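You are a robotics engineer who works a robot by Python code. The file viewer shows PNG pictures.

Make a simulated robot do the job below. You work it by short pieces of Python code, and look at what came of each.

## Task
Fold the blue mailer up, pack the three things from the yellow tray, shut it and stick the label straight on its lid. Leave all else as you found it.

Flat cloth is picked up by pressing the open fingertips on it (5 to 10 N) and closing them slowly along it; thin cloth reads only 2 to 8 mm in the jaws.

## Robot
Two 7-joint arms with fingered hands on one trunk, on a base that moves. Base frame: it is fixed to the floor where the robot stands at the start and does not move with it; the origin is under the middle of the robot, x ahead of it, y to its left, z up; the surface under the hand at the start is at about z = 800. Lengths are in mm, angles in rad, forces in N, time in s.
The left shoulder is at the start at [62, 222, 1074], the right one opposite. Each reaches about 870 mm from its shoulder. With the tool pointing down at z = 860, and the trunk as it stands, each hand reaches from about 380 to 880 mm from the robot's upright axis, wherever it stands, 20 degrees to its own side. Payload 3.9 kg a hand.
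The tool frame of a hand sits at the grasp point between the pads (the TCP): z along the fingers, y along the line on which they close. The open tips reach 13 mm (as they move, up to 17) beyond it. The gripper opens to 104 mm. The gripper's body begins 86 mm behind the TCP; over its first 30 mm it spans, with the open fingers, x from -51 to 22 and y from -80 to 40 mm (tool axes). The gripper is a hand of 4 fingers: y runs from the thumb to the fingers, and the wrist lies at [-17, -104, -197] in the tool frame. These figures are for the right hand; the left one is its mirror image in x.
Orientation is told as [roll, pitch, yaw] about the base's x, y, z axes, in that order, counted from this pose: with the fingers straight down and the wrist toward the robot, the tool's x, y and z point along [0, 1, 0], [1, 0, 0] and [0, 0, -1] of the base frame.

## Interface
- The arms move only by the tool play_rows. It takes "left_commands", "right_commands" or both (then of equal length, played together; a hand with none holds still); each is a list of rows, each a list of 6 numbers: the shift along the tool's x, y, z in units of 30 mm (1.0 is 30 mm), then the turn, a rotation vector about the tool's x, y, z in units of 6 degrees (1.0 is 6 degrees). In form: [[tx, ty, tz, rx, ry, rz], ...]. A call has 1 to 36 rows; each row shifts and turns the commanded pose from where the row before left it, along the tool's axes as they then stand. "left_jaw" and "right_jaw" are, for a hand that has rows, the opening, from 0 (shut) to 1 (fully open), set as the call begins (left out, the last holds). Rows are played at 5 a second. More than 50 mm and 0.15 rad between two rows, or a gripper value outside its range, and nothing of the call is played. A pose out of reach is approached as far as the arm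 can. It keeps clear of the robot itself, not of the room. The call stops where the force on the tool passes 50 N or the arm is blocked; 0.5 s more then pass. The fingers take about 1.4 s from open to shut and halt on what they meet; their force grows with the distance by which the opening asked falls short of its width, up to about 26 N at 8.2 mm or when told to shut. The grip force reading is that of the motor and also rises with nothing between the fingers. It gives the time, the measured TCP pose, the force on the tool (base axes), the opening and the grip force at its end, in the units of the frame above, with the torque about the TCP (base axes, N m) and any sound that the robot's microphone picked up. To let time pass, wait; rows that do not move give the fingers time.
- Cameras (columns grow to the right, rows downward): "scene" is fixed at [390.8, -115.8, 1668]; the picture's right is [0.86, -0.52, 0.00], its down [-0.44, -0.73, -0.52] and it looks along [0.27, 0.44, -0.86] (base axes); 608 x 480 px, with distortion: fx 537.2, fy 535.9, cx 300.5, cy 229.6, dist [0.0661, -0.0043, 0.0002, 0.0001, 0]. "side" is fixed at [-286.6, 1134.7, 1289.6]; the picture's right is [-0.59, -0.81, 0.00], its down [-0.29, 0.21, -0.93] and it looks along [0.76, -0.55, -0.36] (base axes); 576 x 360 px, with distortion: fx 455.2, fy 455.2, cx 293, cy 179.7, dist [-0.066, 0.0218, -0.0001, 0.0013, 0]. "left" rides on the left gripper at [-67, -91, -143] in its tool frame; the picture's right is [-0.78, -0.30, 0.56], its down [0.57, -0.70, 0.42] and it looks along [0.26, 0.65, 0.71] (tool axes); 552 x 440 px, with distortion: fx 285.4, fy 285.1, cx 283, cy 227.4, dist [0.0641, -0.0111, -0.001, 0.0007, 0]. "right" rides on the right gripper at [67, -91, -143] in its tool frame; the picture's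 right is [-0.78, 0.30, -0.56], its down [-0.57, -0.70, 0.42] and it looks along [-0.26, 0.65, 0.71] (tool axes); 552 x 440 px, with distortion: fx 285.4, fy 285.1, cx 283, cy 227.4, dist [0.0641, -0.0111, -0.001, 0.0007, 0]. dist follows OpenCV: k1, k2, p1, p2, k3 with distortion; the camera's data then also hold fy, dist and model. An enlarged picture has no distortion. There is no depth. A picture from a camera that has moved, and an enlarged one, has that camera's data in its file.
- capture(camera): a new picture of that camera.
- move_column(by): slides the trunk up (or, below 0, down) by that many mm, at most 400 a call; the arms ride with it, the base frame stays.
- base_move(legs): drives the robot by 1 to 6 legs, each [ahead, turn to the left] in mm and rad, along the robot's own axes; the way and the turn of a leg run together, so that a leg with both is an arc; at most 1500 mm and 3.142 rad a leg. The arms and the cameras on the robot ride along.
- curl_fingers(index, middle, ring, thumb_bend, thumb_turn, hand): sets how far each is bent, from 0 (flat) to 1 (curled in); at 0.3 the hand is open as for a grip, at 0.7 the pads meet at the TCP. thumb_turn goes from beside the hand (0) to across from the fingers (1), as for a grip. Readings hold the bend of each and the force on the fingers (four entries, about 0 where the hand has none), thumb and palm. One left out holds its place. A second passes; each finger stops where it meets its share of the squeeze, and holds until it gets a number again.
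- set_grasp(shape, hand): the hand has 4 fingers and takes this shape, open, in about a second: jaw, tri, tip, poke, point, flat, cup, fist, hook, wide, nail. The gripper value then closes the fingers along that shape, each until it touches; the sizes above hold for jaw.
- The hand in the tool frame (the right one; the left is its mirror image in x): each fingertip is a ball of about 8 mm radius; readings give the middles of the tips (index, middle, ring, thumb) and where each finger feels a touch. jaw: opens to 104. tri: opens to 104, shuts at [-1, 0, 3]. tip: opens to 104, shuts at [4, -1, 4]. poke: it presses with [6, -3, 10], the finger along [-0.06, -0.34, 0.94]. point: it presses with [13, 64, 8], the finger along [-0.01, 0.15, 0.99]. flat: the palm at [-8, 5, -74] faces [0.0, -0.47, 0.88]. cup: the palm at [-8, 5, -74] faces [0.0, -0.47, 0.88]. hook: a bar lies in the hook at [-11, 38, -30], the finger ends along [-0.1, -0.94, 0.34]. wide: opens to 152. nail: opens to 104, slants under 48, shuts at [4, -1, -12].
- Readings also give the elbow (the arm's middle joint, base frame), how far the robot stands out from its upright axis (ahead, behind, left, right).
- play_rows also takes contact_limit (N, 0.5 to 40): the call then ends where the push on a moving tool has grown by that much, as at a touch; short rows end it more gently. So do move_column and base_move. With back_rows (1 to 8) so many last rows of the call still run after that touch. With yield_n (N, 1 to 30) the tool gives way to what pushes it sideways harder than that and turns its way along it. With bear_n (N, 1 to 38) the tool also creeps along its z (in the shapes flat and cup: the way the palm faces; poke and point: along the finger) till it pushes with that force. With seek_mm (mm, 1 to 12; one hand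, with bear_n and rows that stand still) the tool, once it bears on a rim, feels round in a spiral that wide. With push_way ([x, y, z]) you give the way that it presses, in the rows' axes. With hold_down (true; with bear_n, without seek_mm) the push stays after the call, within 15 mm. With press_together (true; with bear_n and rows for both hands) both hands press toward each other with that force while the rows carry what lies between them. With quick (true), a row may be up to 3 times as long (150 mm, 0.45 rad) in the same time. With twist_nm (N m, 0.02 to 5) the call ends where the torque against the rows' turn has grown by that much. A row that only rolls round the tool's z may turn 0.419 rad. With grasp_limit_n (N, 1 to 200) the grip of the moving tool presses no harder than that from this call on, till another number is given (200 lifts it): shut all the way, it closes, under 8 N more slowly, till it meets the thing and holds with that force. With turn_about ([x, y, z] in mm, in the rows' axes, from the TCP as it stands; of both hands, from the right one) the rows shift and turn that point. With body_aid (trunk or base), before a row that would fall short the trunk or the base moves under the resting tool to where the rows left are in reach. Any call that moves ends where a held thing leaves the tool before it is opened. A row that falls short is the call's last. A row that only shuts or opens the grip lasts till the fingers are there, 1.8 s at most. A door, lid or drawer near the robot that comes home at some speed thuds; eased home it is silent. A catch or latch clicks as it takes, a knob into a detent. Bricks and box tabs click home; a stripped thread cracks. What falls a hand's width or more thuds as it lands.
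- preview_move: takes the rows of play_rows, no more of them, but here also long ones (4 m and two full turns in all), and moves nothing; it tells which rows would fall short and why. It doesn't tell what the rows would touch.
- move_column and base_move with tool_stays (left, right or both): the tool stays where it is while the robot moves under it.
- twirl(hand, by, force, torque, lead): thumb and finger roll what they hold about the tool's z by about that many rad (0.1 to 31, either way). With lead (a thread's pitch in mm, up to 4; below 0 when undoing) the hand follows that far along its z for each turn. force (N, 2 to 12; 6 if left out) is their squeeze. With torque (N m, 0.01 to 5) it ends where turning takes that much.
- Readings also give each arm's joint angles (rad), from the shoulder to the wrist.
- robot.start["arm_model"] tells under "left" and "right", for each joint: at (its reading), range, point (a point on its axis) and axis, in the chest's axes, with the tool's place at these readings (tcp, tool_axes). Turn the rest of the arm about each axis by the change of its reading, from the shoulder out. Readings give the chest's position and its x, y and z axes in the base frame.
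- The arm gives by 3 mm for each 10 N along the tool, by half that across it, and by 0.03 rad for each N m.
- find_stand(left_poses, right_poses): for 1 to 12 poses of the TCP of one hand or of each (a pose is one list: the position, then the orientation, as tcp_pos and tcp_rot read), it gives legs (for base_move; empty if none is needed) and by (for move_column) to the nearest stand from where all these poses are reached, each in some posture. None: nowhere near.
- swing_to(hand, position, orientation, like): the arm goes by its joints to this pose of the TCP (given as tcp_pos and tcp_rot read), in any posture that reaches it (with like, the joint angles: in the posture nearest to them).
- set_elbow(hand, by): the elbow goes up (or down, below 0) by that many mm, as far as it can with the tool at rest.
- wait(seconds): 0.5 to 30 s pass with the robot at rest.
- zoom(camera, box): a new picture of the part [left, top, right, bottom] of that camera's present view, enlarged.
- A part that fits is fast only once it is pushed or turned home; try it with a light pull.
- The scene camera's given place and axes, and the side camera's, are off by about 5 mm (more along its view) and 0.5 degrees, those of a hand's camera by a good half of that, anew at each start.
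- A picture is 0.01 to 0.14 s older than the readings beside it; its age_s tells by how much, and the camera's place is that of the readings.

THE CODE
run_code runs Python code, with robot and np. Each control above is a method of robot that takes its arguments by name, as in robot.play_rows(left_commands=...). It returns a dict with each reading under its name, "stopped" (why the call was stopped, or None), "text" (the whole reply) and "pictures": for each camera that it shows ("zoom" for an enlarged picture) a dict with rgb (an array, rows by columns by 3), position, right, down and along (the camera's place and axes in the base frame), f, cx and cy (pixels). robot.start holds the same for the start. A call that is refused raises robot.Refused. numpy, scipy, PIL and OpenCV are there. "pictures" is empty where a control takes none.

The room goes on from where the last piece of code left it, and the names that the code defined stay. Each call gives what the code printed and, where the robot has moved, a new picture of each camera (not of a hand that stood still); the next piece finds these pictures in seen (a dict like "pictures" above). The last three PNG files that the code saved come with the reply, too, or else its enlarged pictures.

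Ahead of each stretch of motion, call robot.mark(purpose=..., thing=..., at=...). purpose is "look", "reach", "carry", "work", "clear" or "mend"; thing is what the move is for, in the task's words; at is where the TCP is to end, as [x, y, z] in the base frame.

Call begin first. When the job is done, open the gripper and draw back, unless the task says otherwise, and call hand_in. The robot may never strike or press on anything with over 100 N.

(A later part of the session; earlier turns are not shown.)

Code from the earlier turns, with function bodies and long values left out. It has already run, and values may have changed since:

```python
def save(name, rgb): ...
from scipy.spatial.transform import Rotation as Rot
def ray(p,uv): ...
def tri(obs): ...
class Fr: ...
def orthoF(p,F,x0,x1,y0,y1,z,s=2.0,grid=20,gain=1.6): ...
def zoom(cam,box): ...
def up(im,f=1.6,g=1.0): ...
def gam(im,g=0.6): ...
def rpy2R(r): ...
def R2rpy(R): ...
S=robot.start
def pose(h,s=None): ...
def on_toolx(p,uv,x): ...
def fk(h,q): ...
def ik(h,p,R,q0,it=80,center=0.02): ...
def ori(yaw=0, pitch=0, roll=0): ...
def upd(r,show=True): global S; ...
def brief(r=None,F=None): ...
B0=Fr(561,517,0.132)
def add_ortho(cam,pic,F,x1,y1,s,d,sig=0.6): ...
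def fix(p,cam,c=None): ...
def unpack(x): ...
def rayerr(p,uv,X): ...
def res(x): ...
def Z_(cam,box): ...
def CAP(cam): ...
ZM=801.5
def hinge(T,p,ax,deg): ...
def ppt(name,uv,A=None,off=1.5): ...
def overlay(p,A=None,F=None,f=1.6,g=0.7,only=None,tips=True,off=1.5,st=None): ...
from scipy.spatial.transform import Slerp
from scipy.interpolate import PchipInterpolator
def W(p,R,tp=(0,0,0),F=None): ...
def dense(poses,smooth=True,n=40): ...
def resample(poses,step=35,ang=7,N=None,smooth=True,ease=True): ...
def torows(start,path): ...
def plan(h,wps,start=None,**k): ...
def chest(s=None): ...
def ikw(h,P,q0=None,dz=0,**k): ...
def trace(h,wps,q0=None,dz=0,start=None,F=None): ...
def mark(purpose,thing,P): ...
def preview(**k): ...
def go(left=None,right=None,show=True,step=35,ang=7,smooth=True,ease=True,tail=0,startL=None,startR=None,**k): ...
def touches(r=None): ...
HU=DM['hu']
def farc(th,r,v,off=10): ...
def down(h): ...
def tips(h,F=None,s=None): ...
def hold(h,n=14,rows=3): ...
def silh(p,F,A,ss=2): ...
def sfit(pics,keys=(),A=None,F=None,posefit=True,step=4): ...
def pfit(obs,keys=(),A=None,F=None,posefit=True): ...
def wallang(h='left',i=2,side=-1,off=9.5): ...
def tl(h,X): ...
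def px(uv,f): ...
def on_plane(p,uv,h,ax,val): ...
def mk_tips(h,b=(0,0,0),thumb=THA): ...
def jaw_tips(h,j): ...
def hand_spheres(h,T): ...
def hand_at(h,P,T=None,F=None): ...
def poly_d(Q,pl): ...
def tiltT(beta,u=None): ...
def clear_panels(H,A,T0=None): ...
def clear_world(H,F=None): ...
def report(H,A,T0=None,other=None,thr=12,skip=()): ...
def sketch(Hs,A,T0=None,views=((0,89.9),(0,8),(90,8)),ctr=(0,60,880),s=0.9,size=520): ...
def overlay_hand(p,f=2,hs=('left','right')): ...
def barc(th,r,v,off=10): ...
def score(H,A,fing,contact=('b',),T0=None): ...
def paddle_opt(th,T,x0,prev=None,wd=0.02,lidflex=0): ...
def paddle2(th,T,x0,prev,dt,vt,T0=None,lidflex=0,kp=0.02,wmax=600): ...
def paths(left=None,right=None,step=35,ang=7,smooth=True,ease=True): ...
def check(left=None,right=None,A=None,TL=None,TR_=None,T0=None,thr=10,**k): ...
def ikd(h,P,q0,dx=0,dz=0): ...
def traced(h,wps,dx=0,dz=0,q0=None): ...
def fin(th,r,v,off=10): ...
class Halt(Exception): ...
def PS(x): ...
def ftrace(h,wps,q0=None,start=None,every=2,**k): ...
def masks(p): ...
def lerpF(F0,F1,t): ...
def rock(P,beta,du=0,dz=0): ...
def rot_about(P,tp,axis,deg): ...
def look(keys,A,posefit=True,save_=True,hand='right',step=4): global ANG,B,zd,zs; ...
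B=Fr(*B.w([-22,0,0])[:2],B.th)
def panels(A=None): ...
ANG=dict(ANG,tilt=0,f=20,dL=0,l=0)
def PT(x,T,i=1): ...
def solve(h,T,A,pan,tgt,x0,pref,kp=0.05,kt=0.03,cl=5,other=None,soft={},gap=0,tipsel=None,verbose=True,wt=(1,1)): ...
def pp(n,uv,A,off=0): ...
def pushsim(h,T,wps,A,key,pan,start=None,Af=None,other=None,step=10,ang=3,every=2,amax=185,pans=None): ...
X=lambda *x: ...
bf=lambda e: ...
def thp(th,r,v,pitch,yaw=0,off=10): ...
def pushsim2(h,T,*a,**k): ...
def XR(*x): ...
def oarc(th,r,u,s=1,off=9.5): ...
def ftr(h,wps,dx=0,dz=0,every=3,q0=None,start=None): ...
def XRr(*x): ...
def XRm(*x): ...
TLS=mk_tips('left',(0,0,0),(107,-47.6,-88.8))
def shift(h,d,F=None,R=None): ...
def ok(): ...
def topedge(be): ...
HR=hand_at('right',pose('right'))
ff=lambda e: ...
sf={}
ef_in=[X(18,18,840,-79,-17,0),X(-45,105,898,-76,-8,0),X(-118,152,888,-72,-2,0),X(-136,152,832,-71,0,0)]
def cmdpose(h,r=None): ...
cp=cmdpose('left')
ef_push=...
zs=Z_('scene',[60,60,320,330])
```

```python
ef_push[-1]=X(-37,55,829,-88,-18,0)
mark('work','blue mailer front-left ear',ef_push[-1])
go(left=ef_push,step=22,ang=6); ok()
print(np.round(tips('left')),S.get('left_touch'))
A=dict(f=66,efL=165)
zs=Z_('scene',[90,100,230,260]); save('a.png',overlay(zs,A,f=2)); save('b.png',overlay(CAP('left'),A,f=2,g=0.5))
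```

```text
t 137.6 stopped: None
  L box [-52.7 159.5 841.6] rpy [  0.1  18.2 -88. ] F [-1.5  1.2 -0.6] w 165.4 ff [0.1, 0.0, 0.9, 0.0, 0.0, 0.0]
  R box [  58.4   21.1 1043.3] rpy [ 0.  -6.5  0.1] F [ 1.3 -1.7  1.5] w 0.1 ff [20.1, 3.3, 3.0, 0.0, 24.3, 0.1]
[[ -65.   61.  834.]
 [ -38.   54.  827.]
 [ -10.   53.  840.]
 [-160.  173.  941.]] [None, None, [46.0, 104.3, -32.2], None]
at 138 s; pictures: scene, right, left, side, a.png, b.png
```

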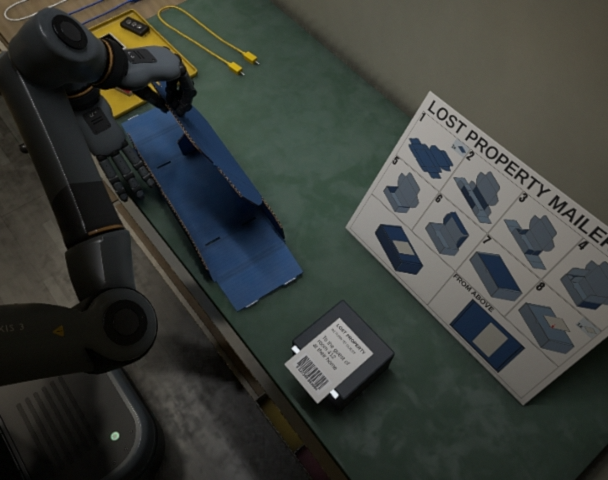

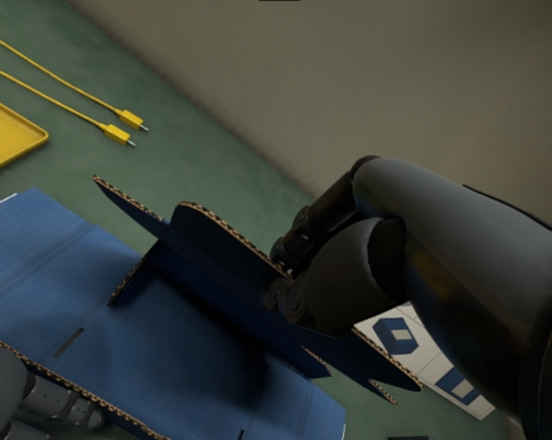

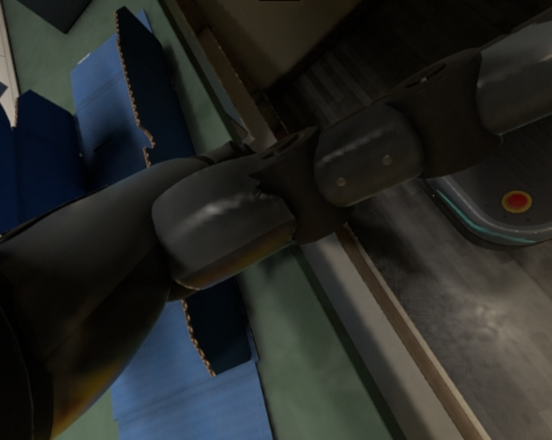

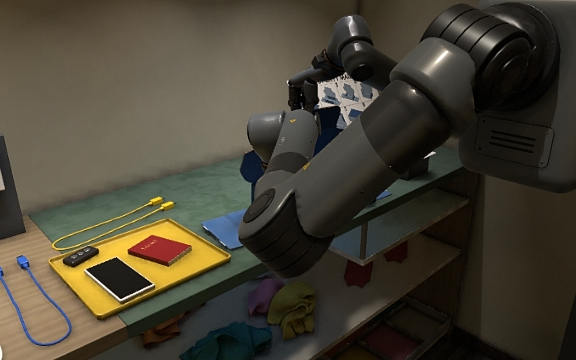

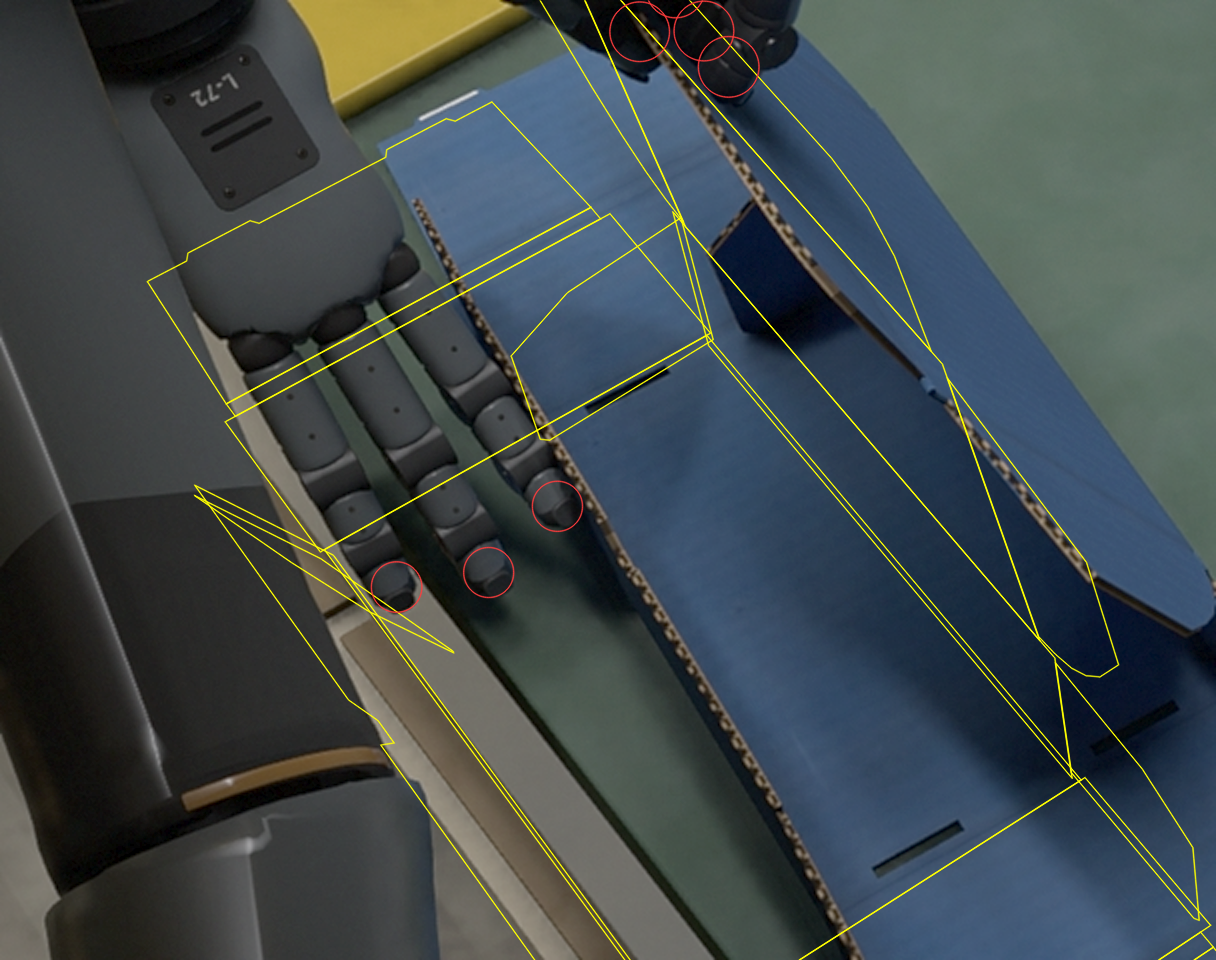

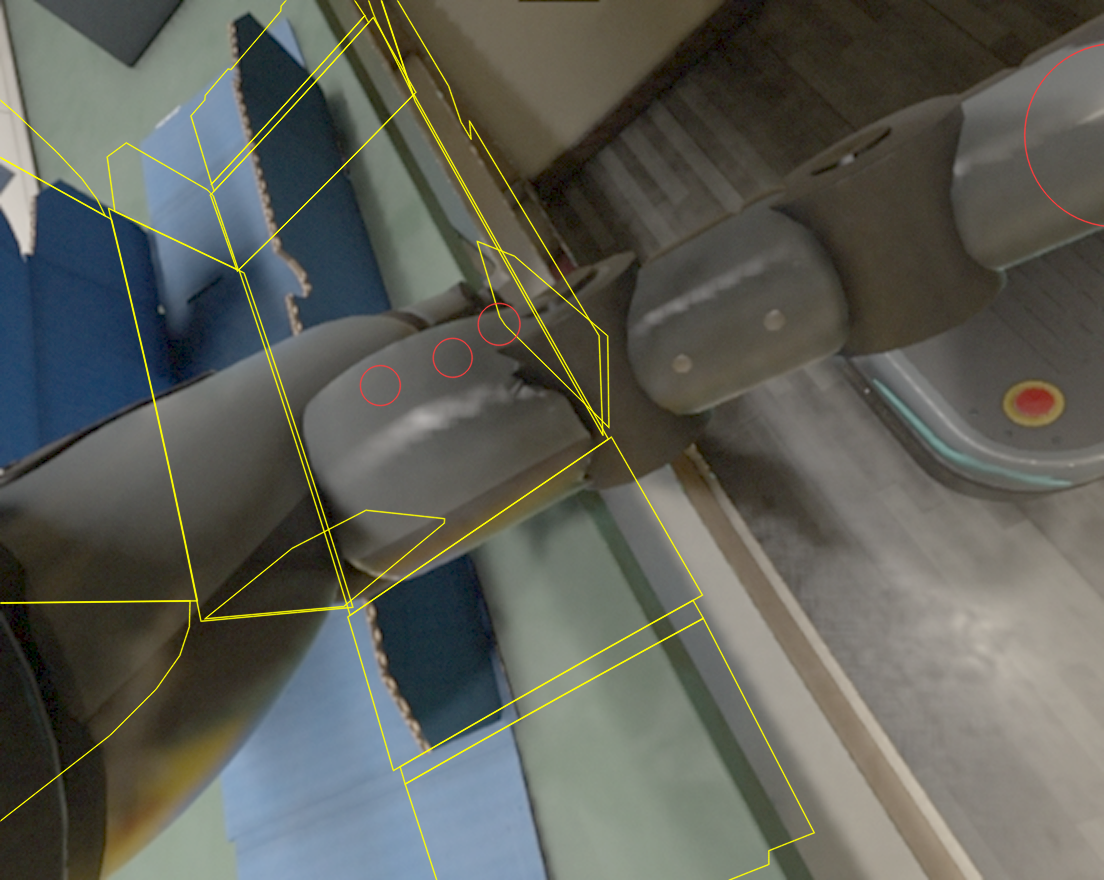

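```python
Bprev=B
B=Fr(*(B.w([72,0,0])[:2]),B.th+0.03)
ANG.update(f=92,efL=3,efR=0,b=92,l=22,t=2)
look(['f','b','l'],ANG,hand='right',step=6)
print(Bprev.l(B.o),np.degrees(B.th-Bprev.th)); print(np.round(tips('left')),np.round(tips('right')))
```

```text
pose in B0 [-20.9 -18.4] -7.49 deg {'f': np.float64(104.5), 'b': np.float64(95.6), 'l': np.float64(22.4)} cost 9716 -> 1173
[69.693 -1.651  0.   ] -5.85350763391826
[[-141.   49.  834.]
 [-113.   44.  827.]
 [ -85.   46.  840.]
 [-247.  151.  941.]] [[  -7.   29. 1040.]
 [  -7.   11. 1040.]
 [  -8.   -9. 1045.]
 [ -22.   21. 1039.]]
at 138 s; pictures: a.png, b.png, c.png
```

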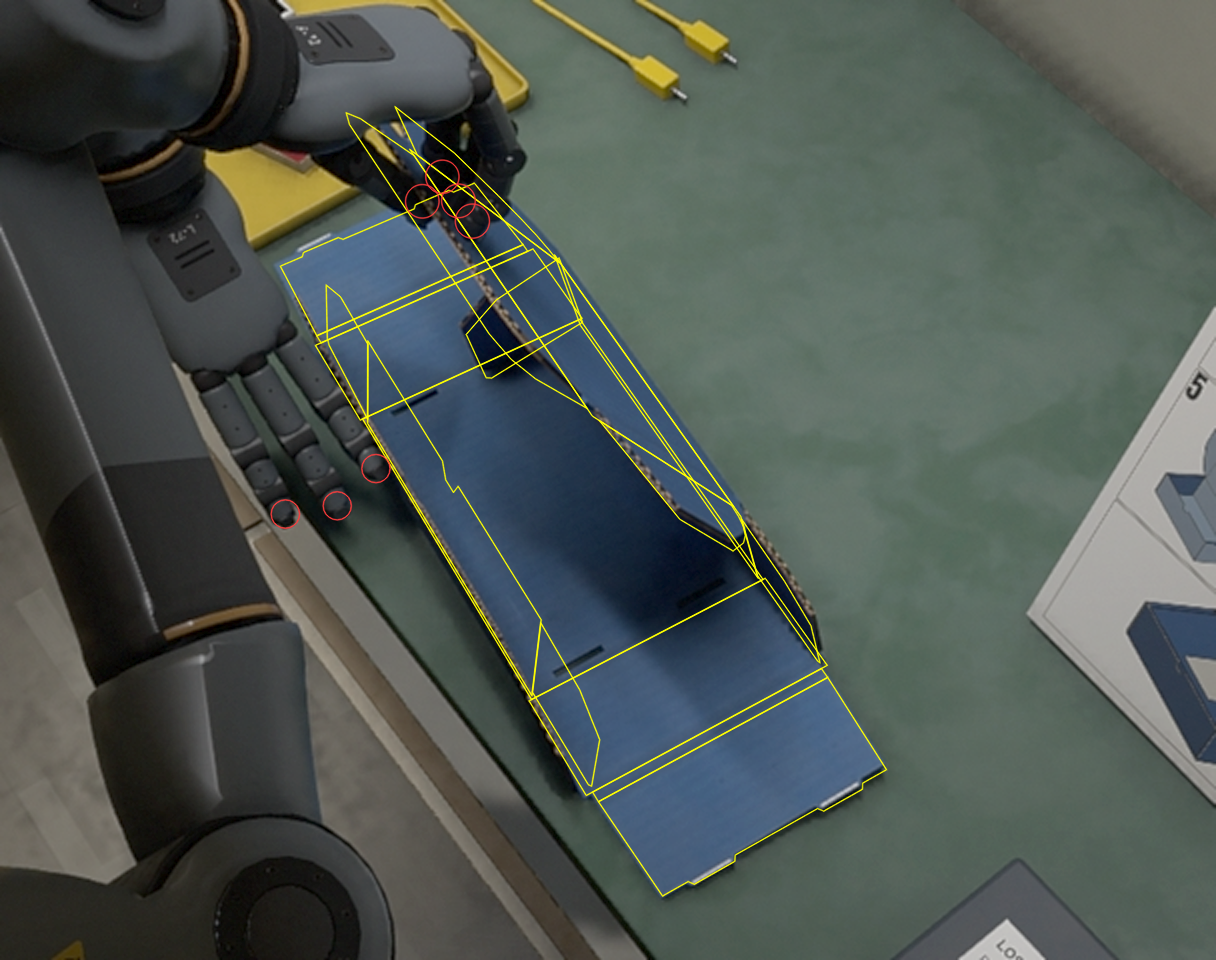

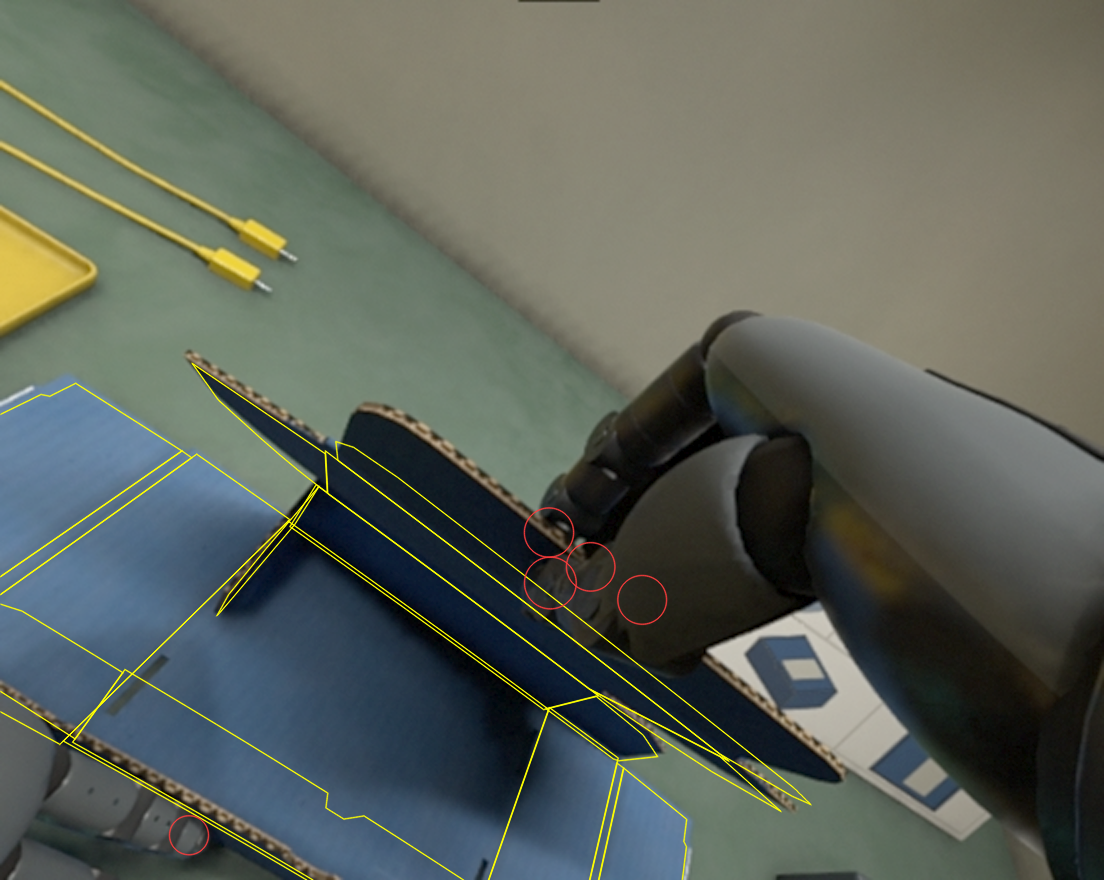

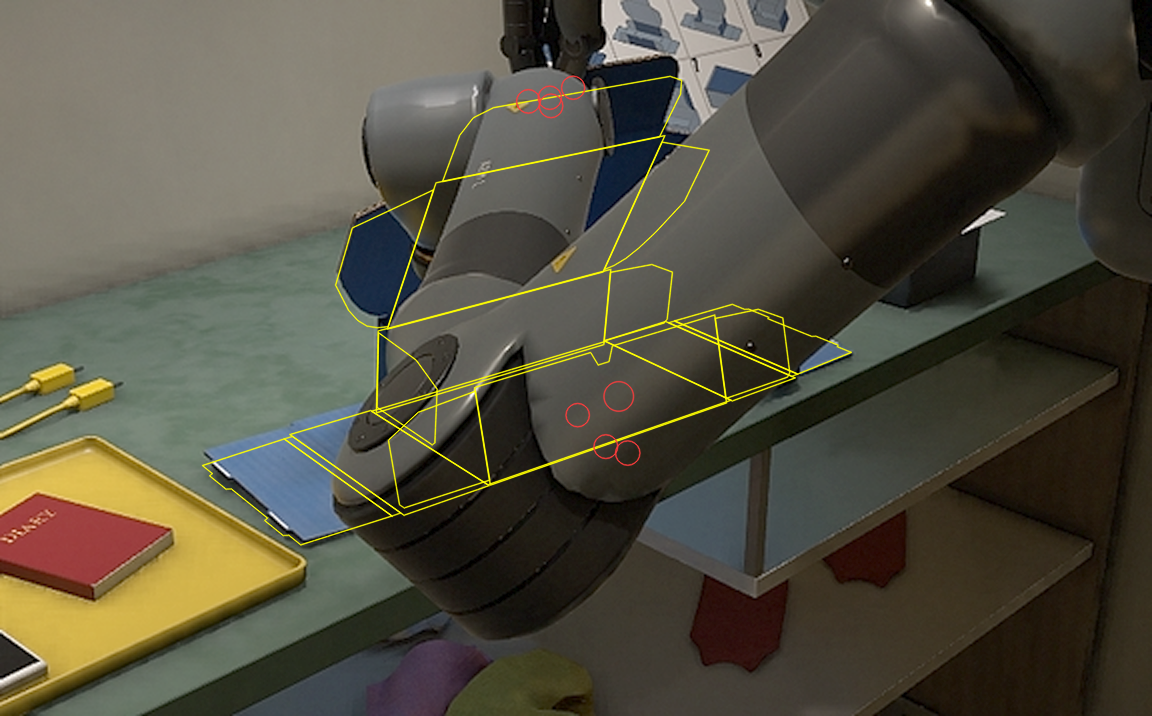

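```python
Bnow=B
Bt=Fr(*(B0.w([-97,-15,0])[:2]),B0.th+np.radians(0.3))
pr,_=pose('right'); print(np.round(Bt.l(pr)), np.round(Bt.l(Bnow.w(tips('left')))))
vR=Bt.l(pr)[1]
rw=[];lw=[]
for th,c,pit,yw in[(100,130,6,-1.5),(90,108,2,-0.5),(80,88,-3,0),(70,75,-7,0),(61,73.3,-10,0)]:
    t=np.radians(th); rw.append(W((c+250*np.cos(t),vR,ZM+250*np.sin(t)-1),ori(yw,pit,0),(0,0,3),F=Bt))
    lw.append(W((c-73.3-92,52,839),ori(-86,-16,0),TLS[2],F=Bt))
def go2(left,right,n,startL=None,startR=None,show=True,**k):
    "both hands pass their waypoints at the same moments; n rows between waypoints"
    out={}
    for h,w,st in(('left',left,startL),('right',right,startR)):
        if not w: continue
        ps=[st or pose(h)]+list(w); tt=np.r_[0,np.cumsum(np.broadcast_to(n,len(w)))]; ti=np.arange(1,tt[-1]+1)
        P=PchipInterpolator(tt,np.array([p for p,R in ps]))(ti); Rr=Slerp(tt,Rot.from_matrix(np.array([R for p,R in ps])))(ti).as_matrix()
        out[h+'_commands']=torows(ps[0],list(zip(P,Rr)))
    if k.pop('dry',False): return preview(**out)
    return upd(robot.play_rows(**out,**k),show)
print(go2(lw,rw,[3,2,2,2,3],dry=True)['text'][:120])
mark('mend','blue mailer',rw[-1])
go2(lw,rw,[3,2,2,2,3]); ok()
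B=Bt; ANG.update(f=76,b=58,l=6,t=8,efL=0)
look(['b','l','t'],ANG,hand='left',step=5)
```

```text
[  66.   19. 1043.] [[ -57.   64.  834.]
 [ -30.   55.  827.]
 [  -2.   53.  840.]
 [-148.  179.  941.]]
every row is in reach
left fingertips at the last pose, as now bent (base frame): [[315.0, 514.0, 841.0], [343.0, 511.0, 834.0], [370.0, 516.0, 847.0], [199.0, 609.0, 943.0]]
right fingertips at the last pose, as now bent (base frame): [[657.0, 543.0, 1015.0], [659.0, 525.0, 1016.0], [660.0, 506.0, 1020.0], [644.0, 534.0, 1019.0]]
every row is in reach
left fingertips at the last pose, as now bent (base frame): [[315.0, 514.0, 841.0], [343.0, 511.0,
t 140.5 stopped: None
  L box [-231.9  122.3  844.1] rpy [  0.3  16.1 -78.1] F [ 0.1  0.7 -0.3] w 165.4 ff [0.0, 0.1, 0.0, 0.1, 0.0, 0.1]
  R box [ 114.4   38.6 1021.1] rpy [-0.1 10.3  7.8] F [ 1.6 -2.   4.2] w 0.1 ff [18.0, 3.6, 4.0, 0.0, 24.1, 0.0]
pose in B0 [-17.2 -49.3] -24.12 deg {'b': np.float64(54.7), 'l': np.float64(35.0), 't': np.float64(67.4)} cost 23648 -> 13124
at 141 s; pictures: scene, right, left, side, a.png, b.png, c.png
```

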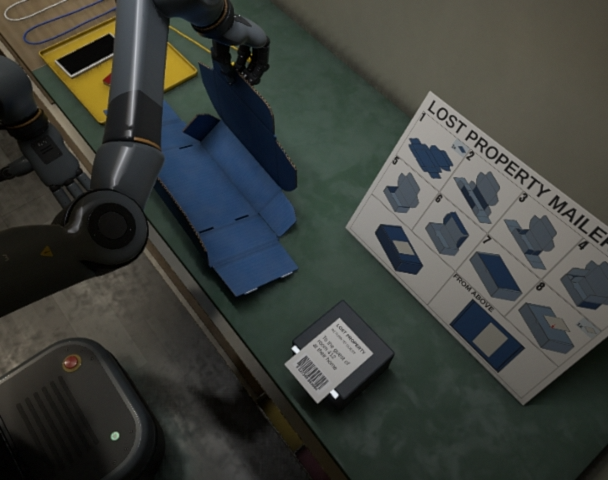

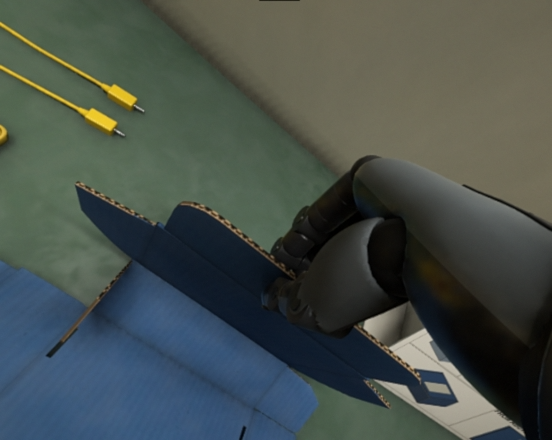

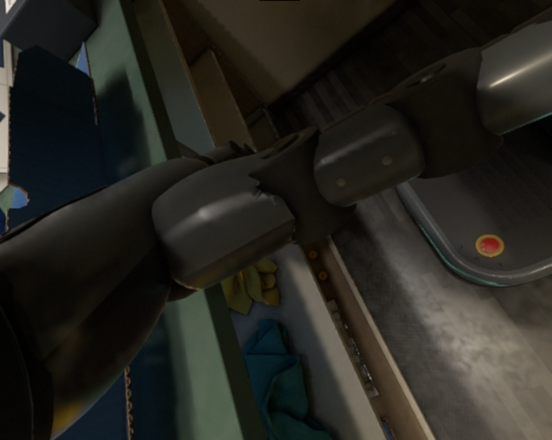

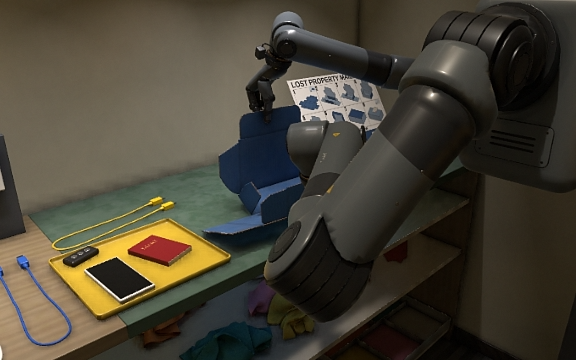

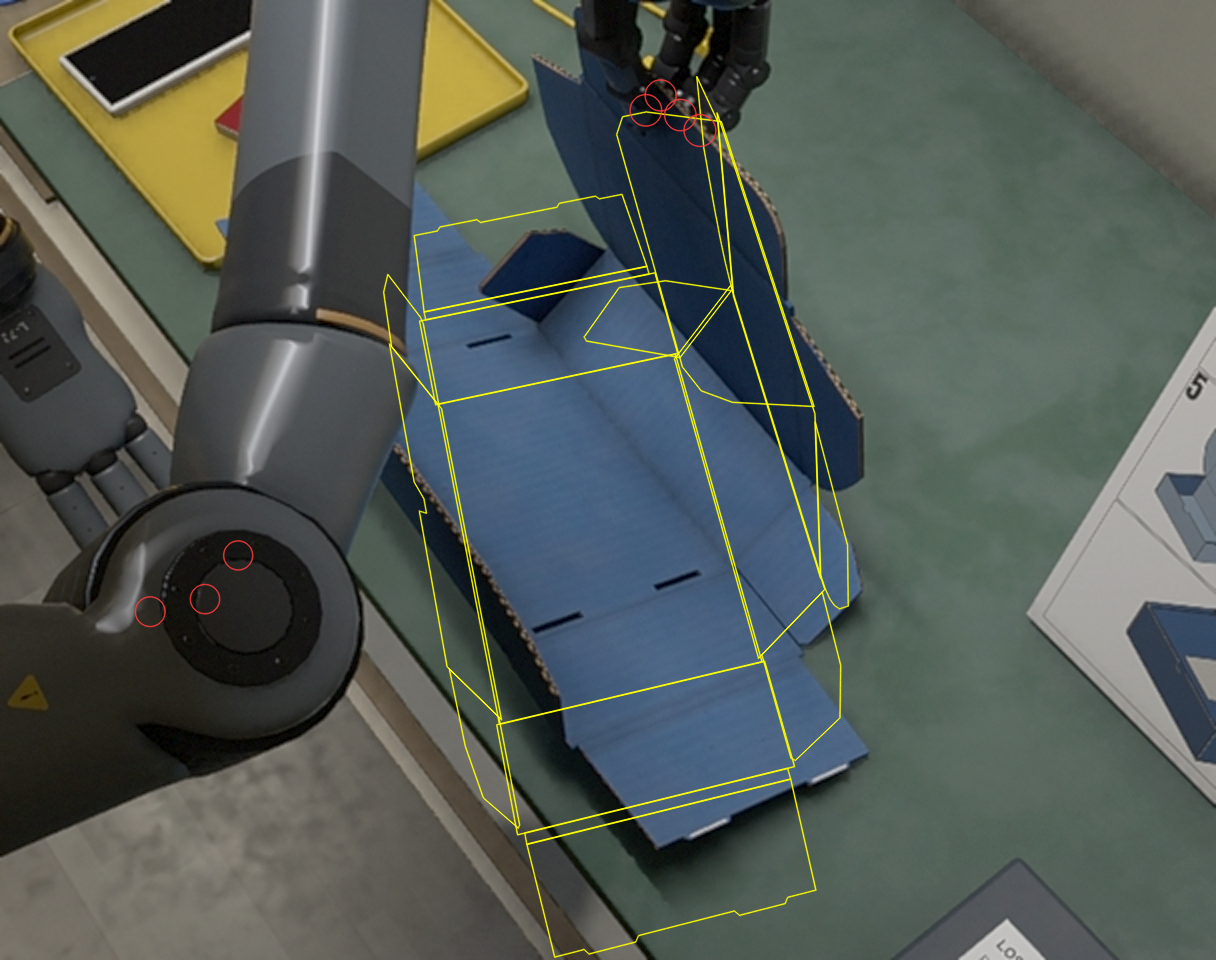

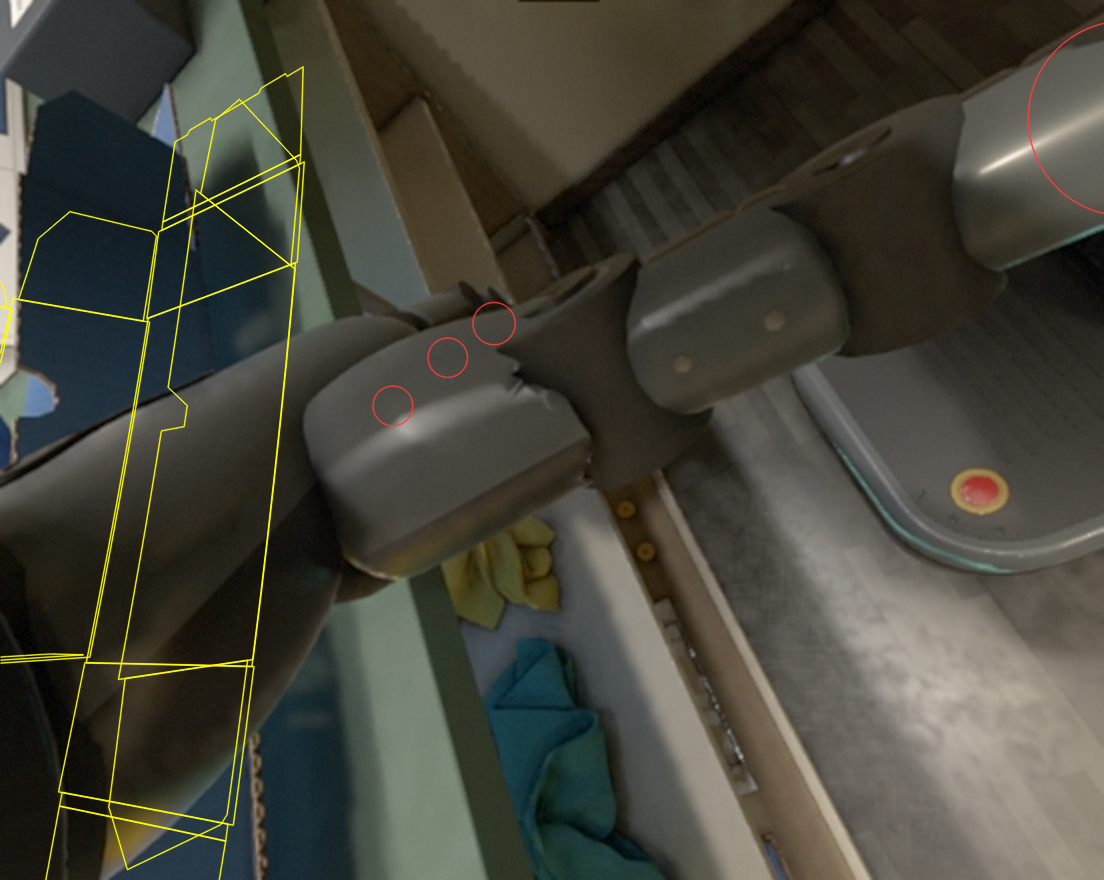

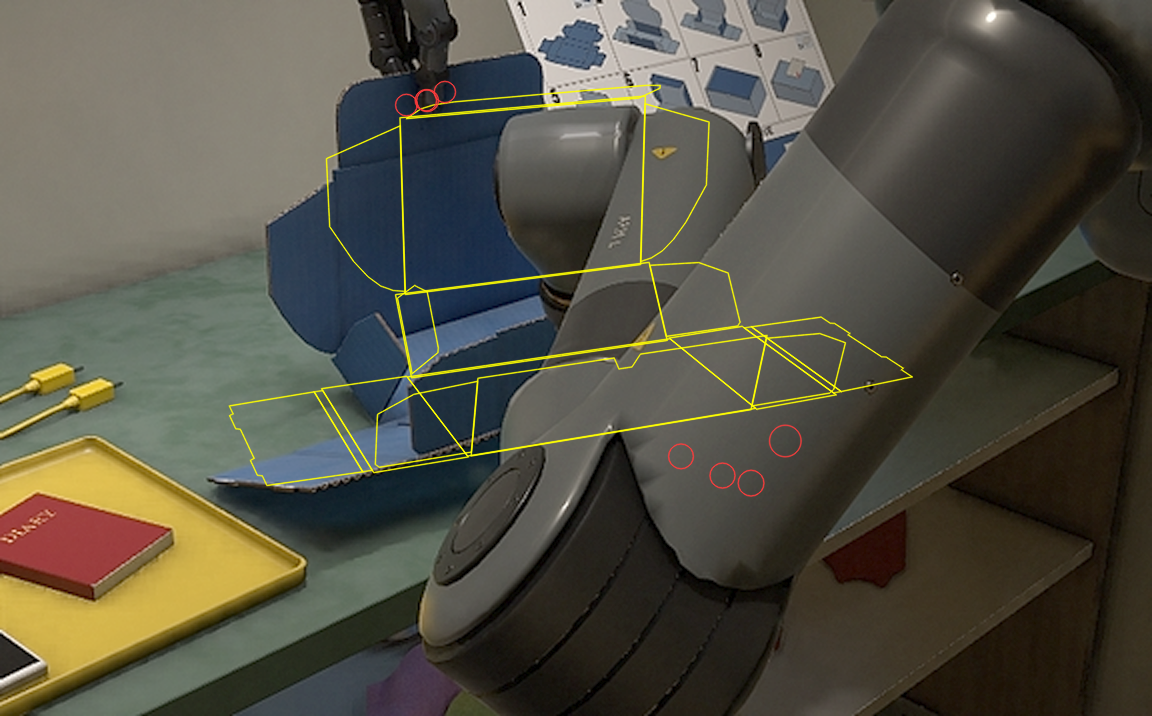

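```python
_panels_t=panels
def panels(A=None):
    P=_panels_t(A); tb=dict(ANG,**(A or {})).get('tb',0)
    if tb:
        T0=np.eye(4); T0[:3,:3]=Rot.from_euler('y',tb,degrees=True).as_matrix(); c=np.array([HU,0,800.]); T0[:3,3]=c-T0[:3,:3]@c
        P={n:(T0@T,pl) for n,(T,pl) in P.items()}
    return P
B=Fr(*(B0.w([-20,-15,0])[:2]),B0.th-np.radians(2))
ANG.update(f=74,b=48,l=45,t=0,efL=0,tb=17,ebL=95)
zs=Z_('scene',[100,45,340,320]); zd=Z_('side',[170,90,450,300]); cr=CAP('right')
B,ANG=sfit([zs,zd],['tb','b','l','t'],ANG,step=6)
B,ANG=sfit([zs,zd],['tb','b','l','t'],ANG,step=3)
save('a.png',overlay(zs,f=2)); save('b.png',overlay(cr,f=2)); save('c.png',overlay(zd,f=2)); print(np.round(tips('right')),np.round(tips('left')))
```

```text
pose in B0 [-38.2  -7.9] -4.21 deg {'tb': np.float64(20.7), 'b': np.float64(53.6), 'l': np.float64(58.3), 't': np.float64(1.7)} cost 18872 -> 741
pose in B0 [-38.2  -7.9] -4.22 deg {'tb': np.float64(20.6), 'b': np.float64(53.6), 'l': np.float64(58.5), 't': np.float64(-4.2)} cost 741 -> 692
[[ 139.   30. 1016.]
 [ 139.   12. 1017.]
 [ 140.   -6. 1020.]
 [ 125.   21. 1021.]] [[-208.   27.  840.]
 [-180.   22.  833.]
 [-153.   33.  840.]
 [-316.  131.  942.]]
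at 141 s; pictures: a.png, b.png, c.png
```

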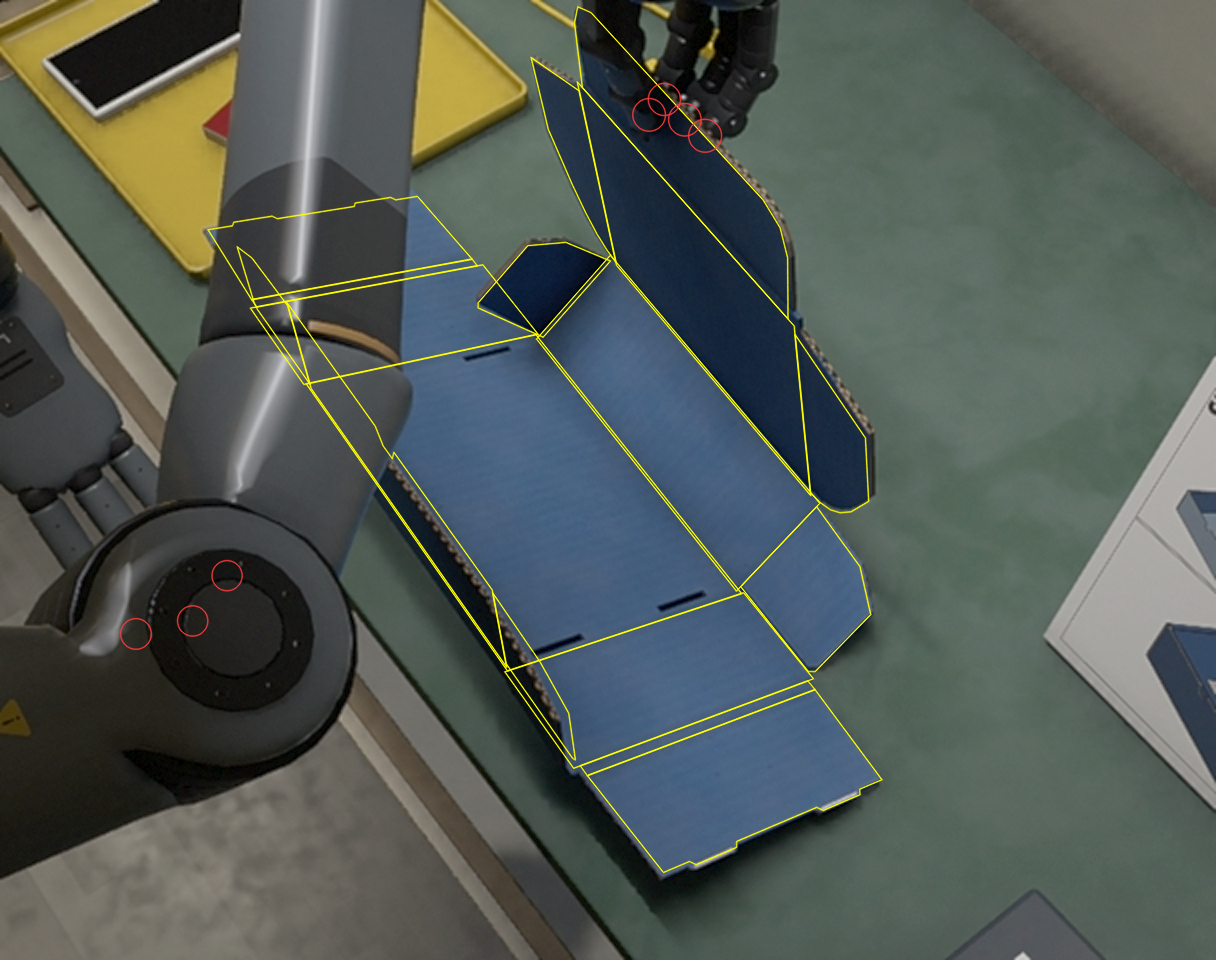

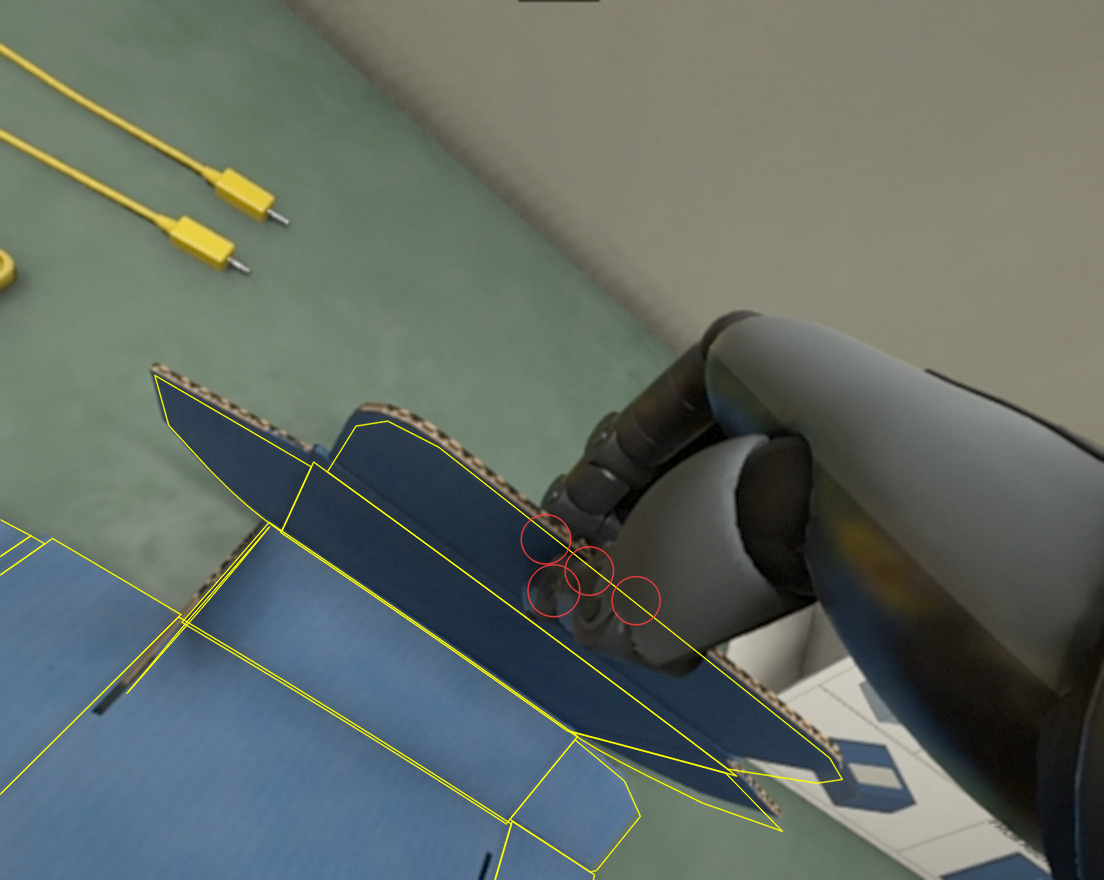

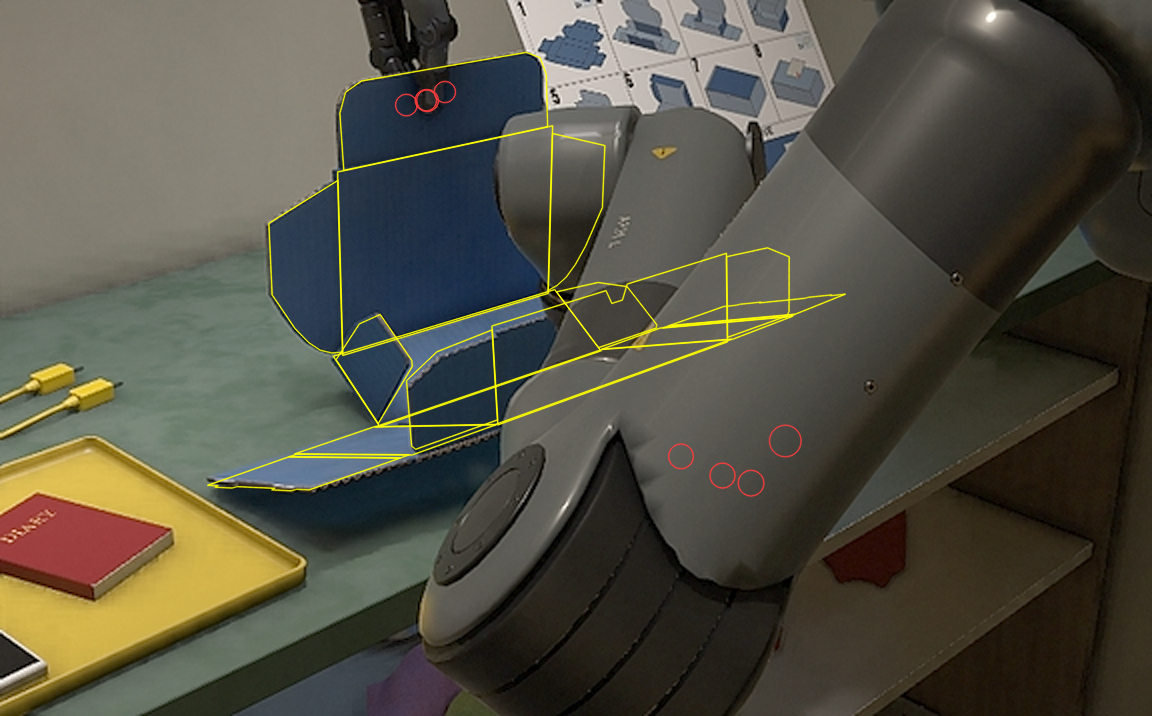

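```python
vR=B.l(pose('right')[0])[1]; yw=np.degrees(R2rpy(B.R.T@pose('right')[1]))[2]; print(vR,yw)
r1=[W((146,vR,1029),ori(yw-2,-10,0),(0,0,3)),W((166,vR,1033),ori(0,-12,0),(0,0,3))]
mark('mend','blue mailer',r1[-1])
go(right=r1,step=8); ok()
r2=[W((168,vR-3,1050),ori(0,-11,0),(0,0,3)),W((150,vR-15,1082),ori(8,-6,0),(0,0,3)),W((70,-25,1040),ori(35,0,0)),W((22,-25,930),ori(66,0,0))]
ANG.update(tb=0,b=50,l=25,t=0)
check(right=r2,TR_=jaw_tips('right',0.3),thr=8)
print(go(right=r2,step=40,dry=True)['text'][:100])
zs=Z_('scene',[100,45,340,320]); zd=Z_('side',[170,90,450,300])
B,ANG=sfit([zs,zd],['tb','b','l','t'],ANG,step=4)
save('a.png',overlay(zs,f=2)); save('c.png',overlay(zd,f=2))
```

```text
22.855442555223572 4.536344388496222
t 142.6 stopped: None
  L box [-206.1  125.9  844.2] rpy [  0.3  16.1 -81.4] F [-0.4  0.4  0.1] w 165.4 ff [0.0, 0.1, 0.0, 0.0, 0.1, 0.1]
  R box [ 165.2   21.9 1034.2] rpy [ 0.3 12.1  0.4] F [ 0.6  0.4 -1. ] w 0.1 ff [15.2, 3.5, 4.7, 0.1, 23.3, 0.0]
12 rows
every row is in reach
right fingertips at the last pose, as now bent (base frame): [[541.0, 488.0, 927.0], [558.0, 482.0, 928.0], [575.0, 474.0, 931.0], [543.0, 473.0, 929.0]]
every row is in reach
right fingertips at the last pose, as now bent (base frame): [[541.0, 488.0, 9
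pose in B0 [-35.7   0.3] -6.90 deg {'tb': np.float64(1.2), 'b': np.float64(53.7), 'l': np.float64(24.5), 't': np.float64(0.9)} cost 6241 -> 600
at 143 s; pictures: scene, right, side, a.png, c.png
```

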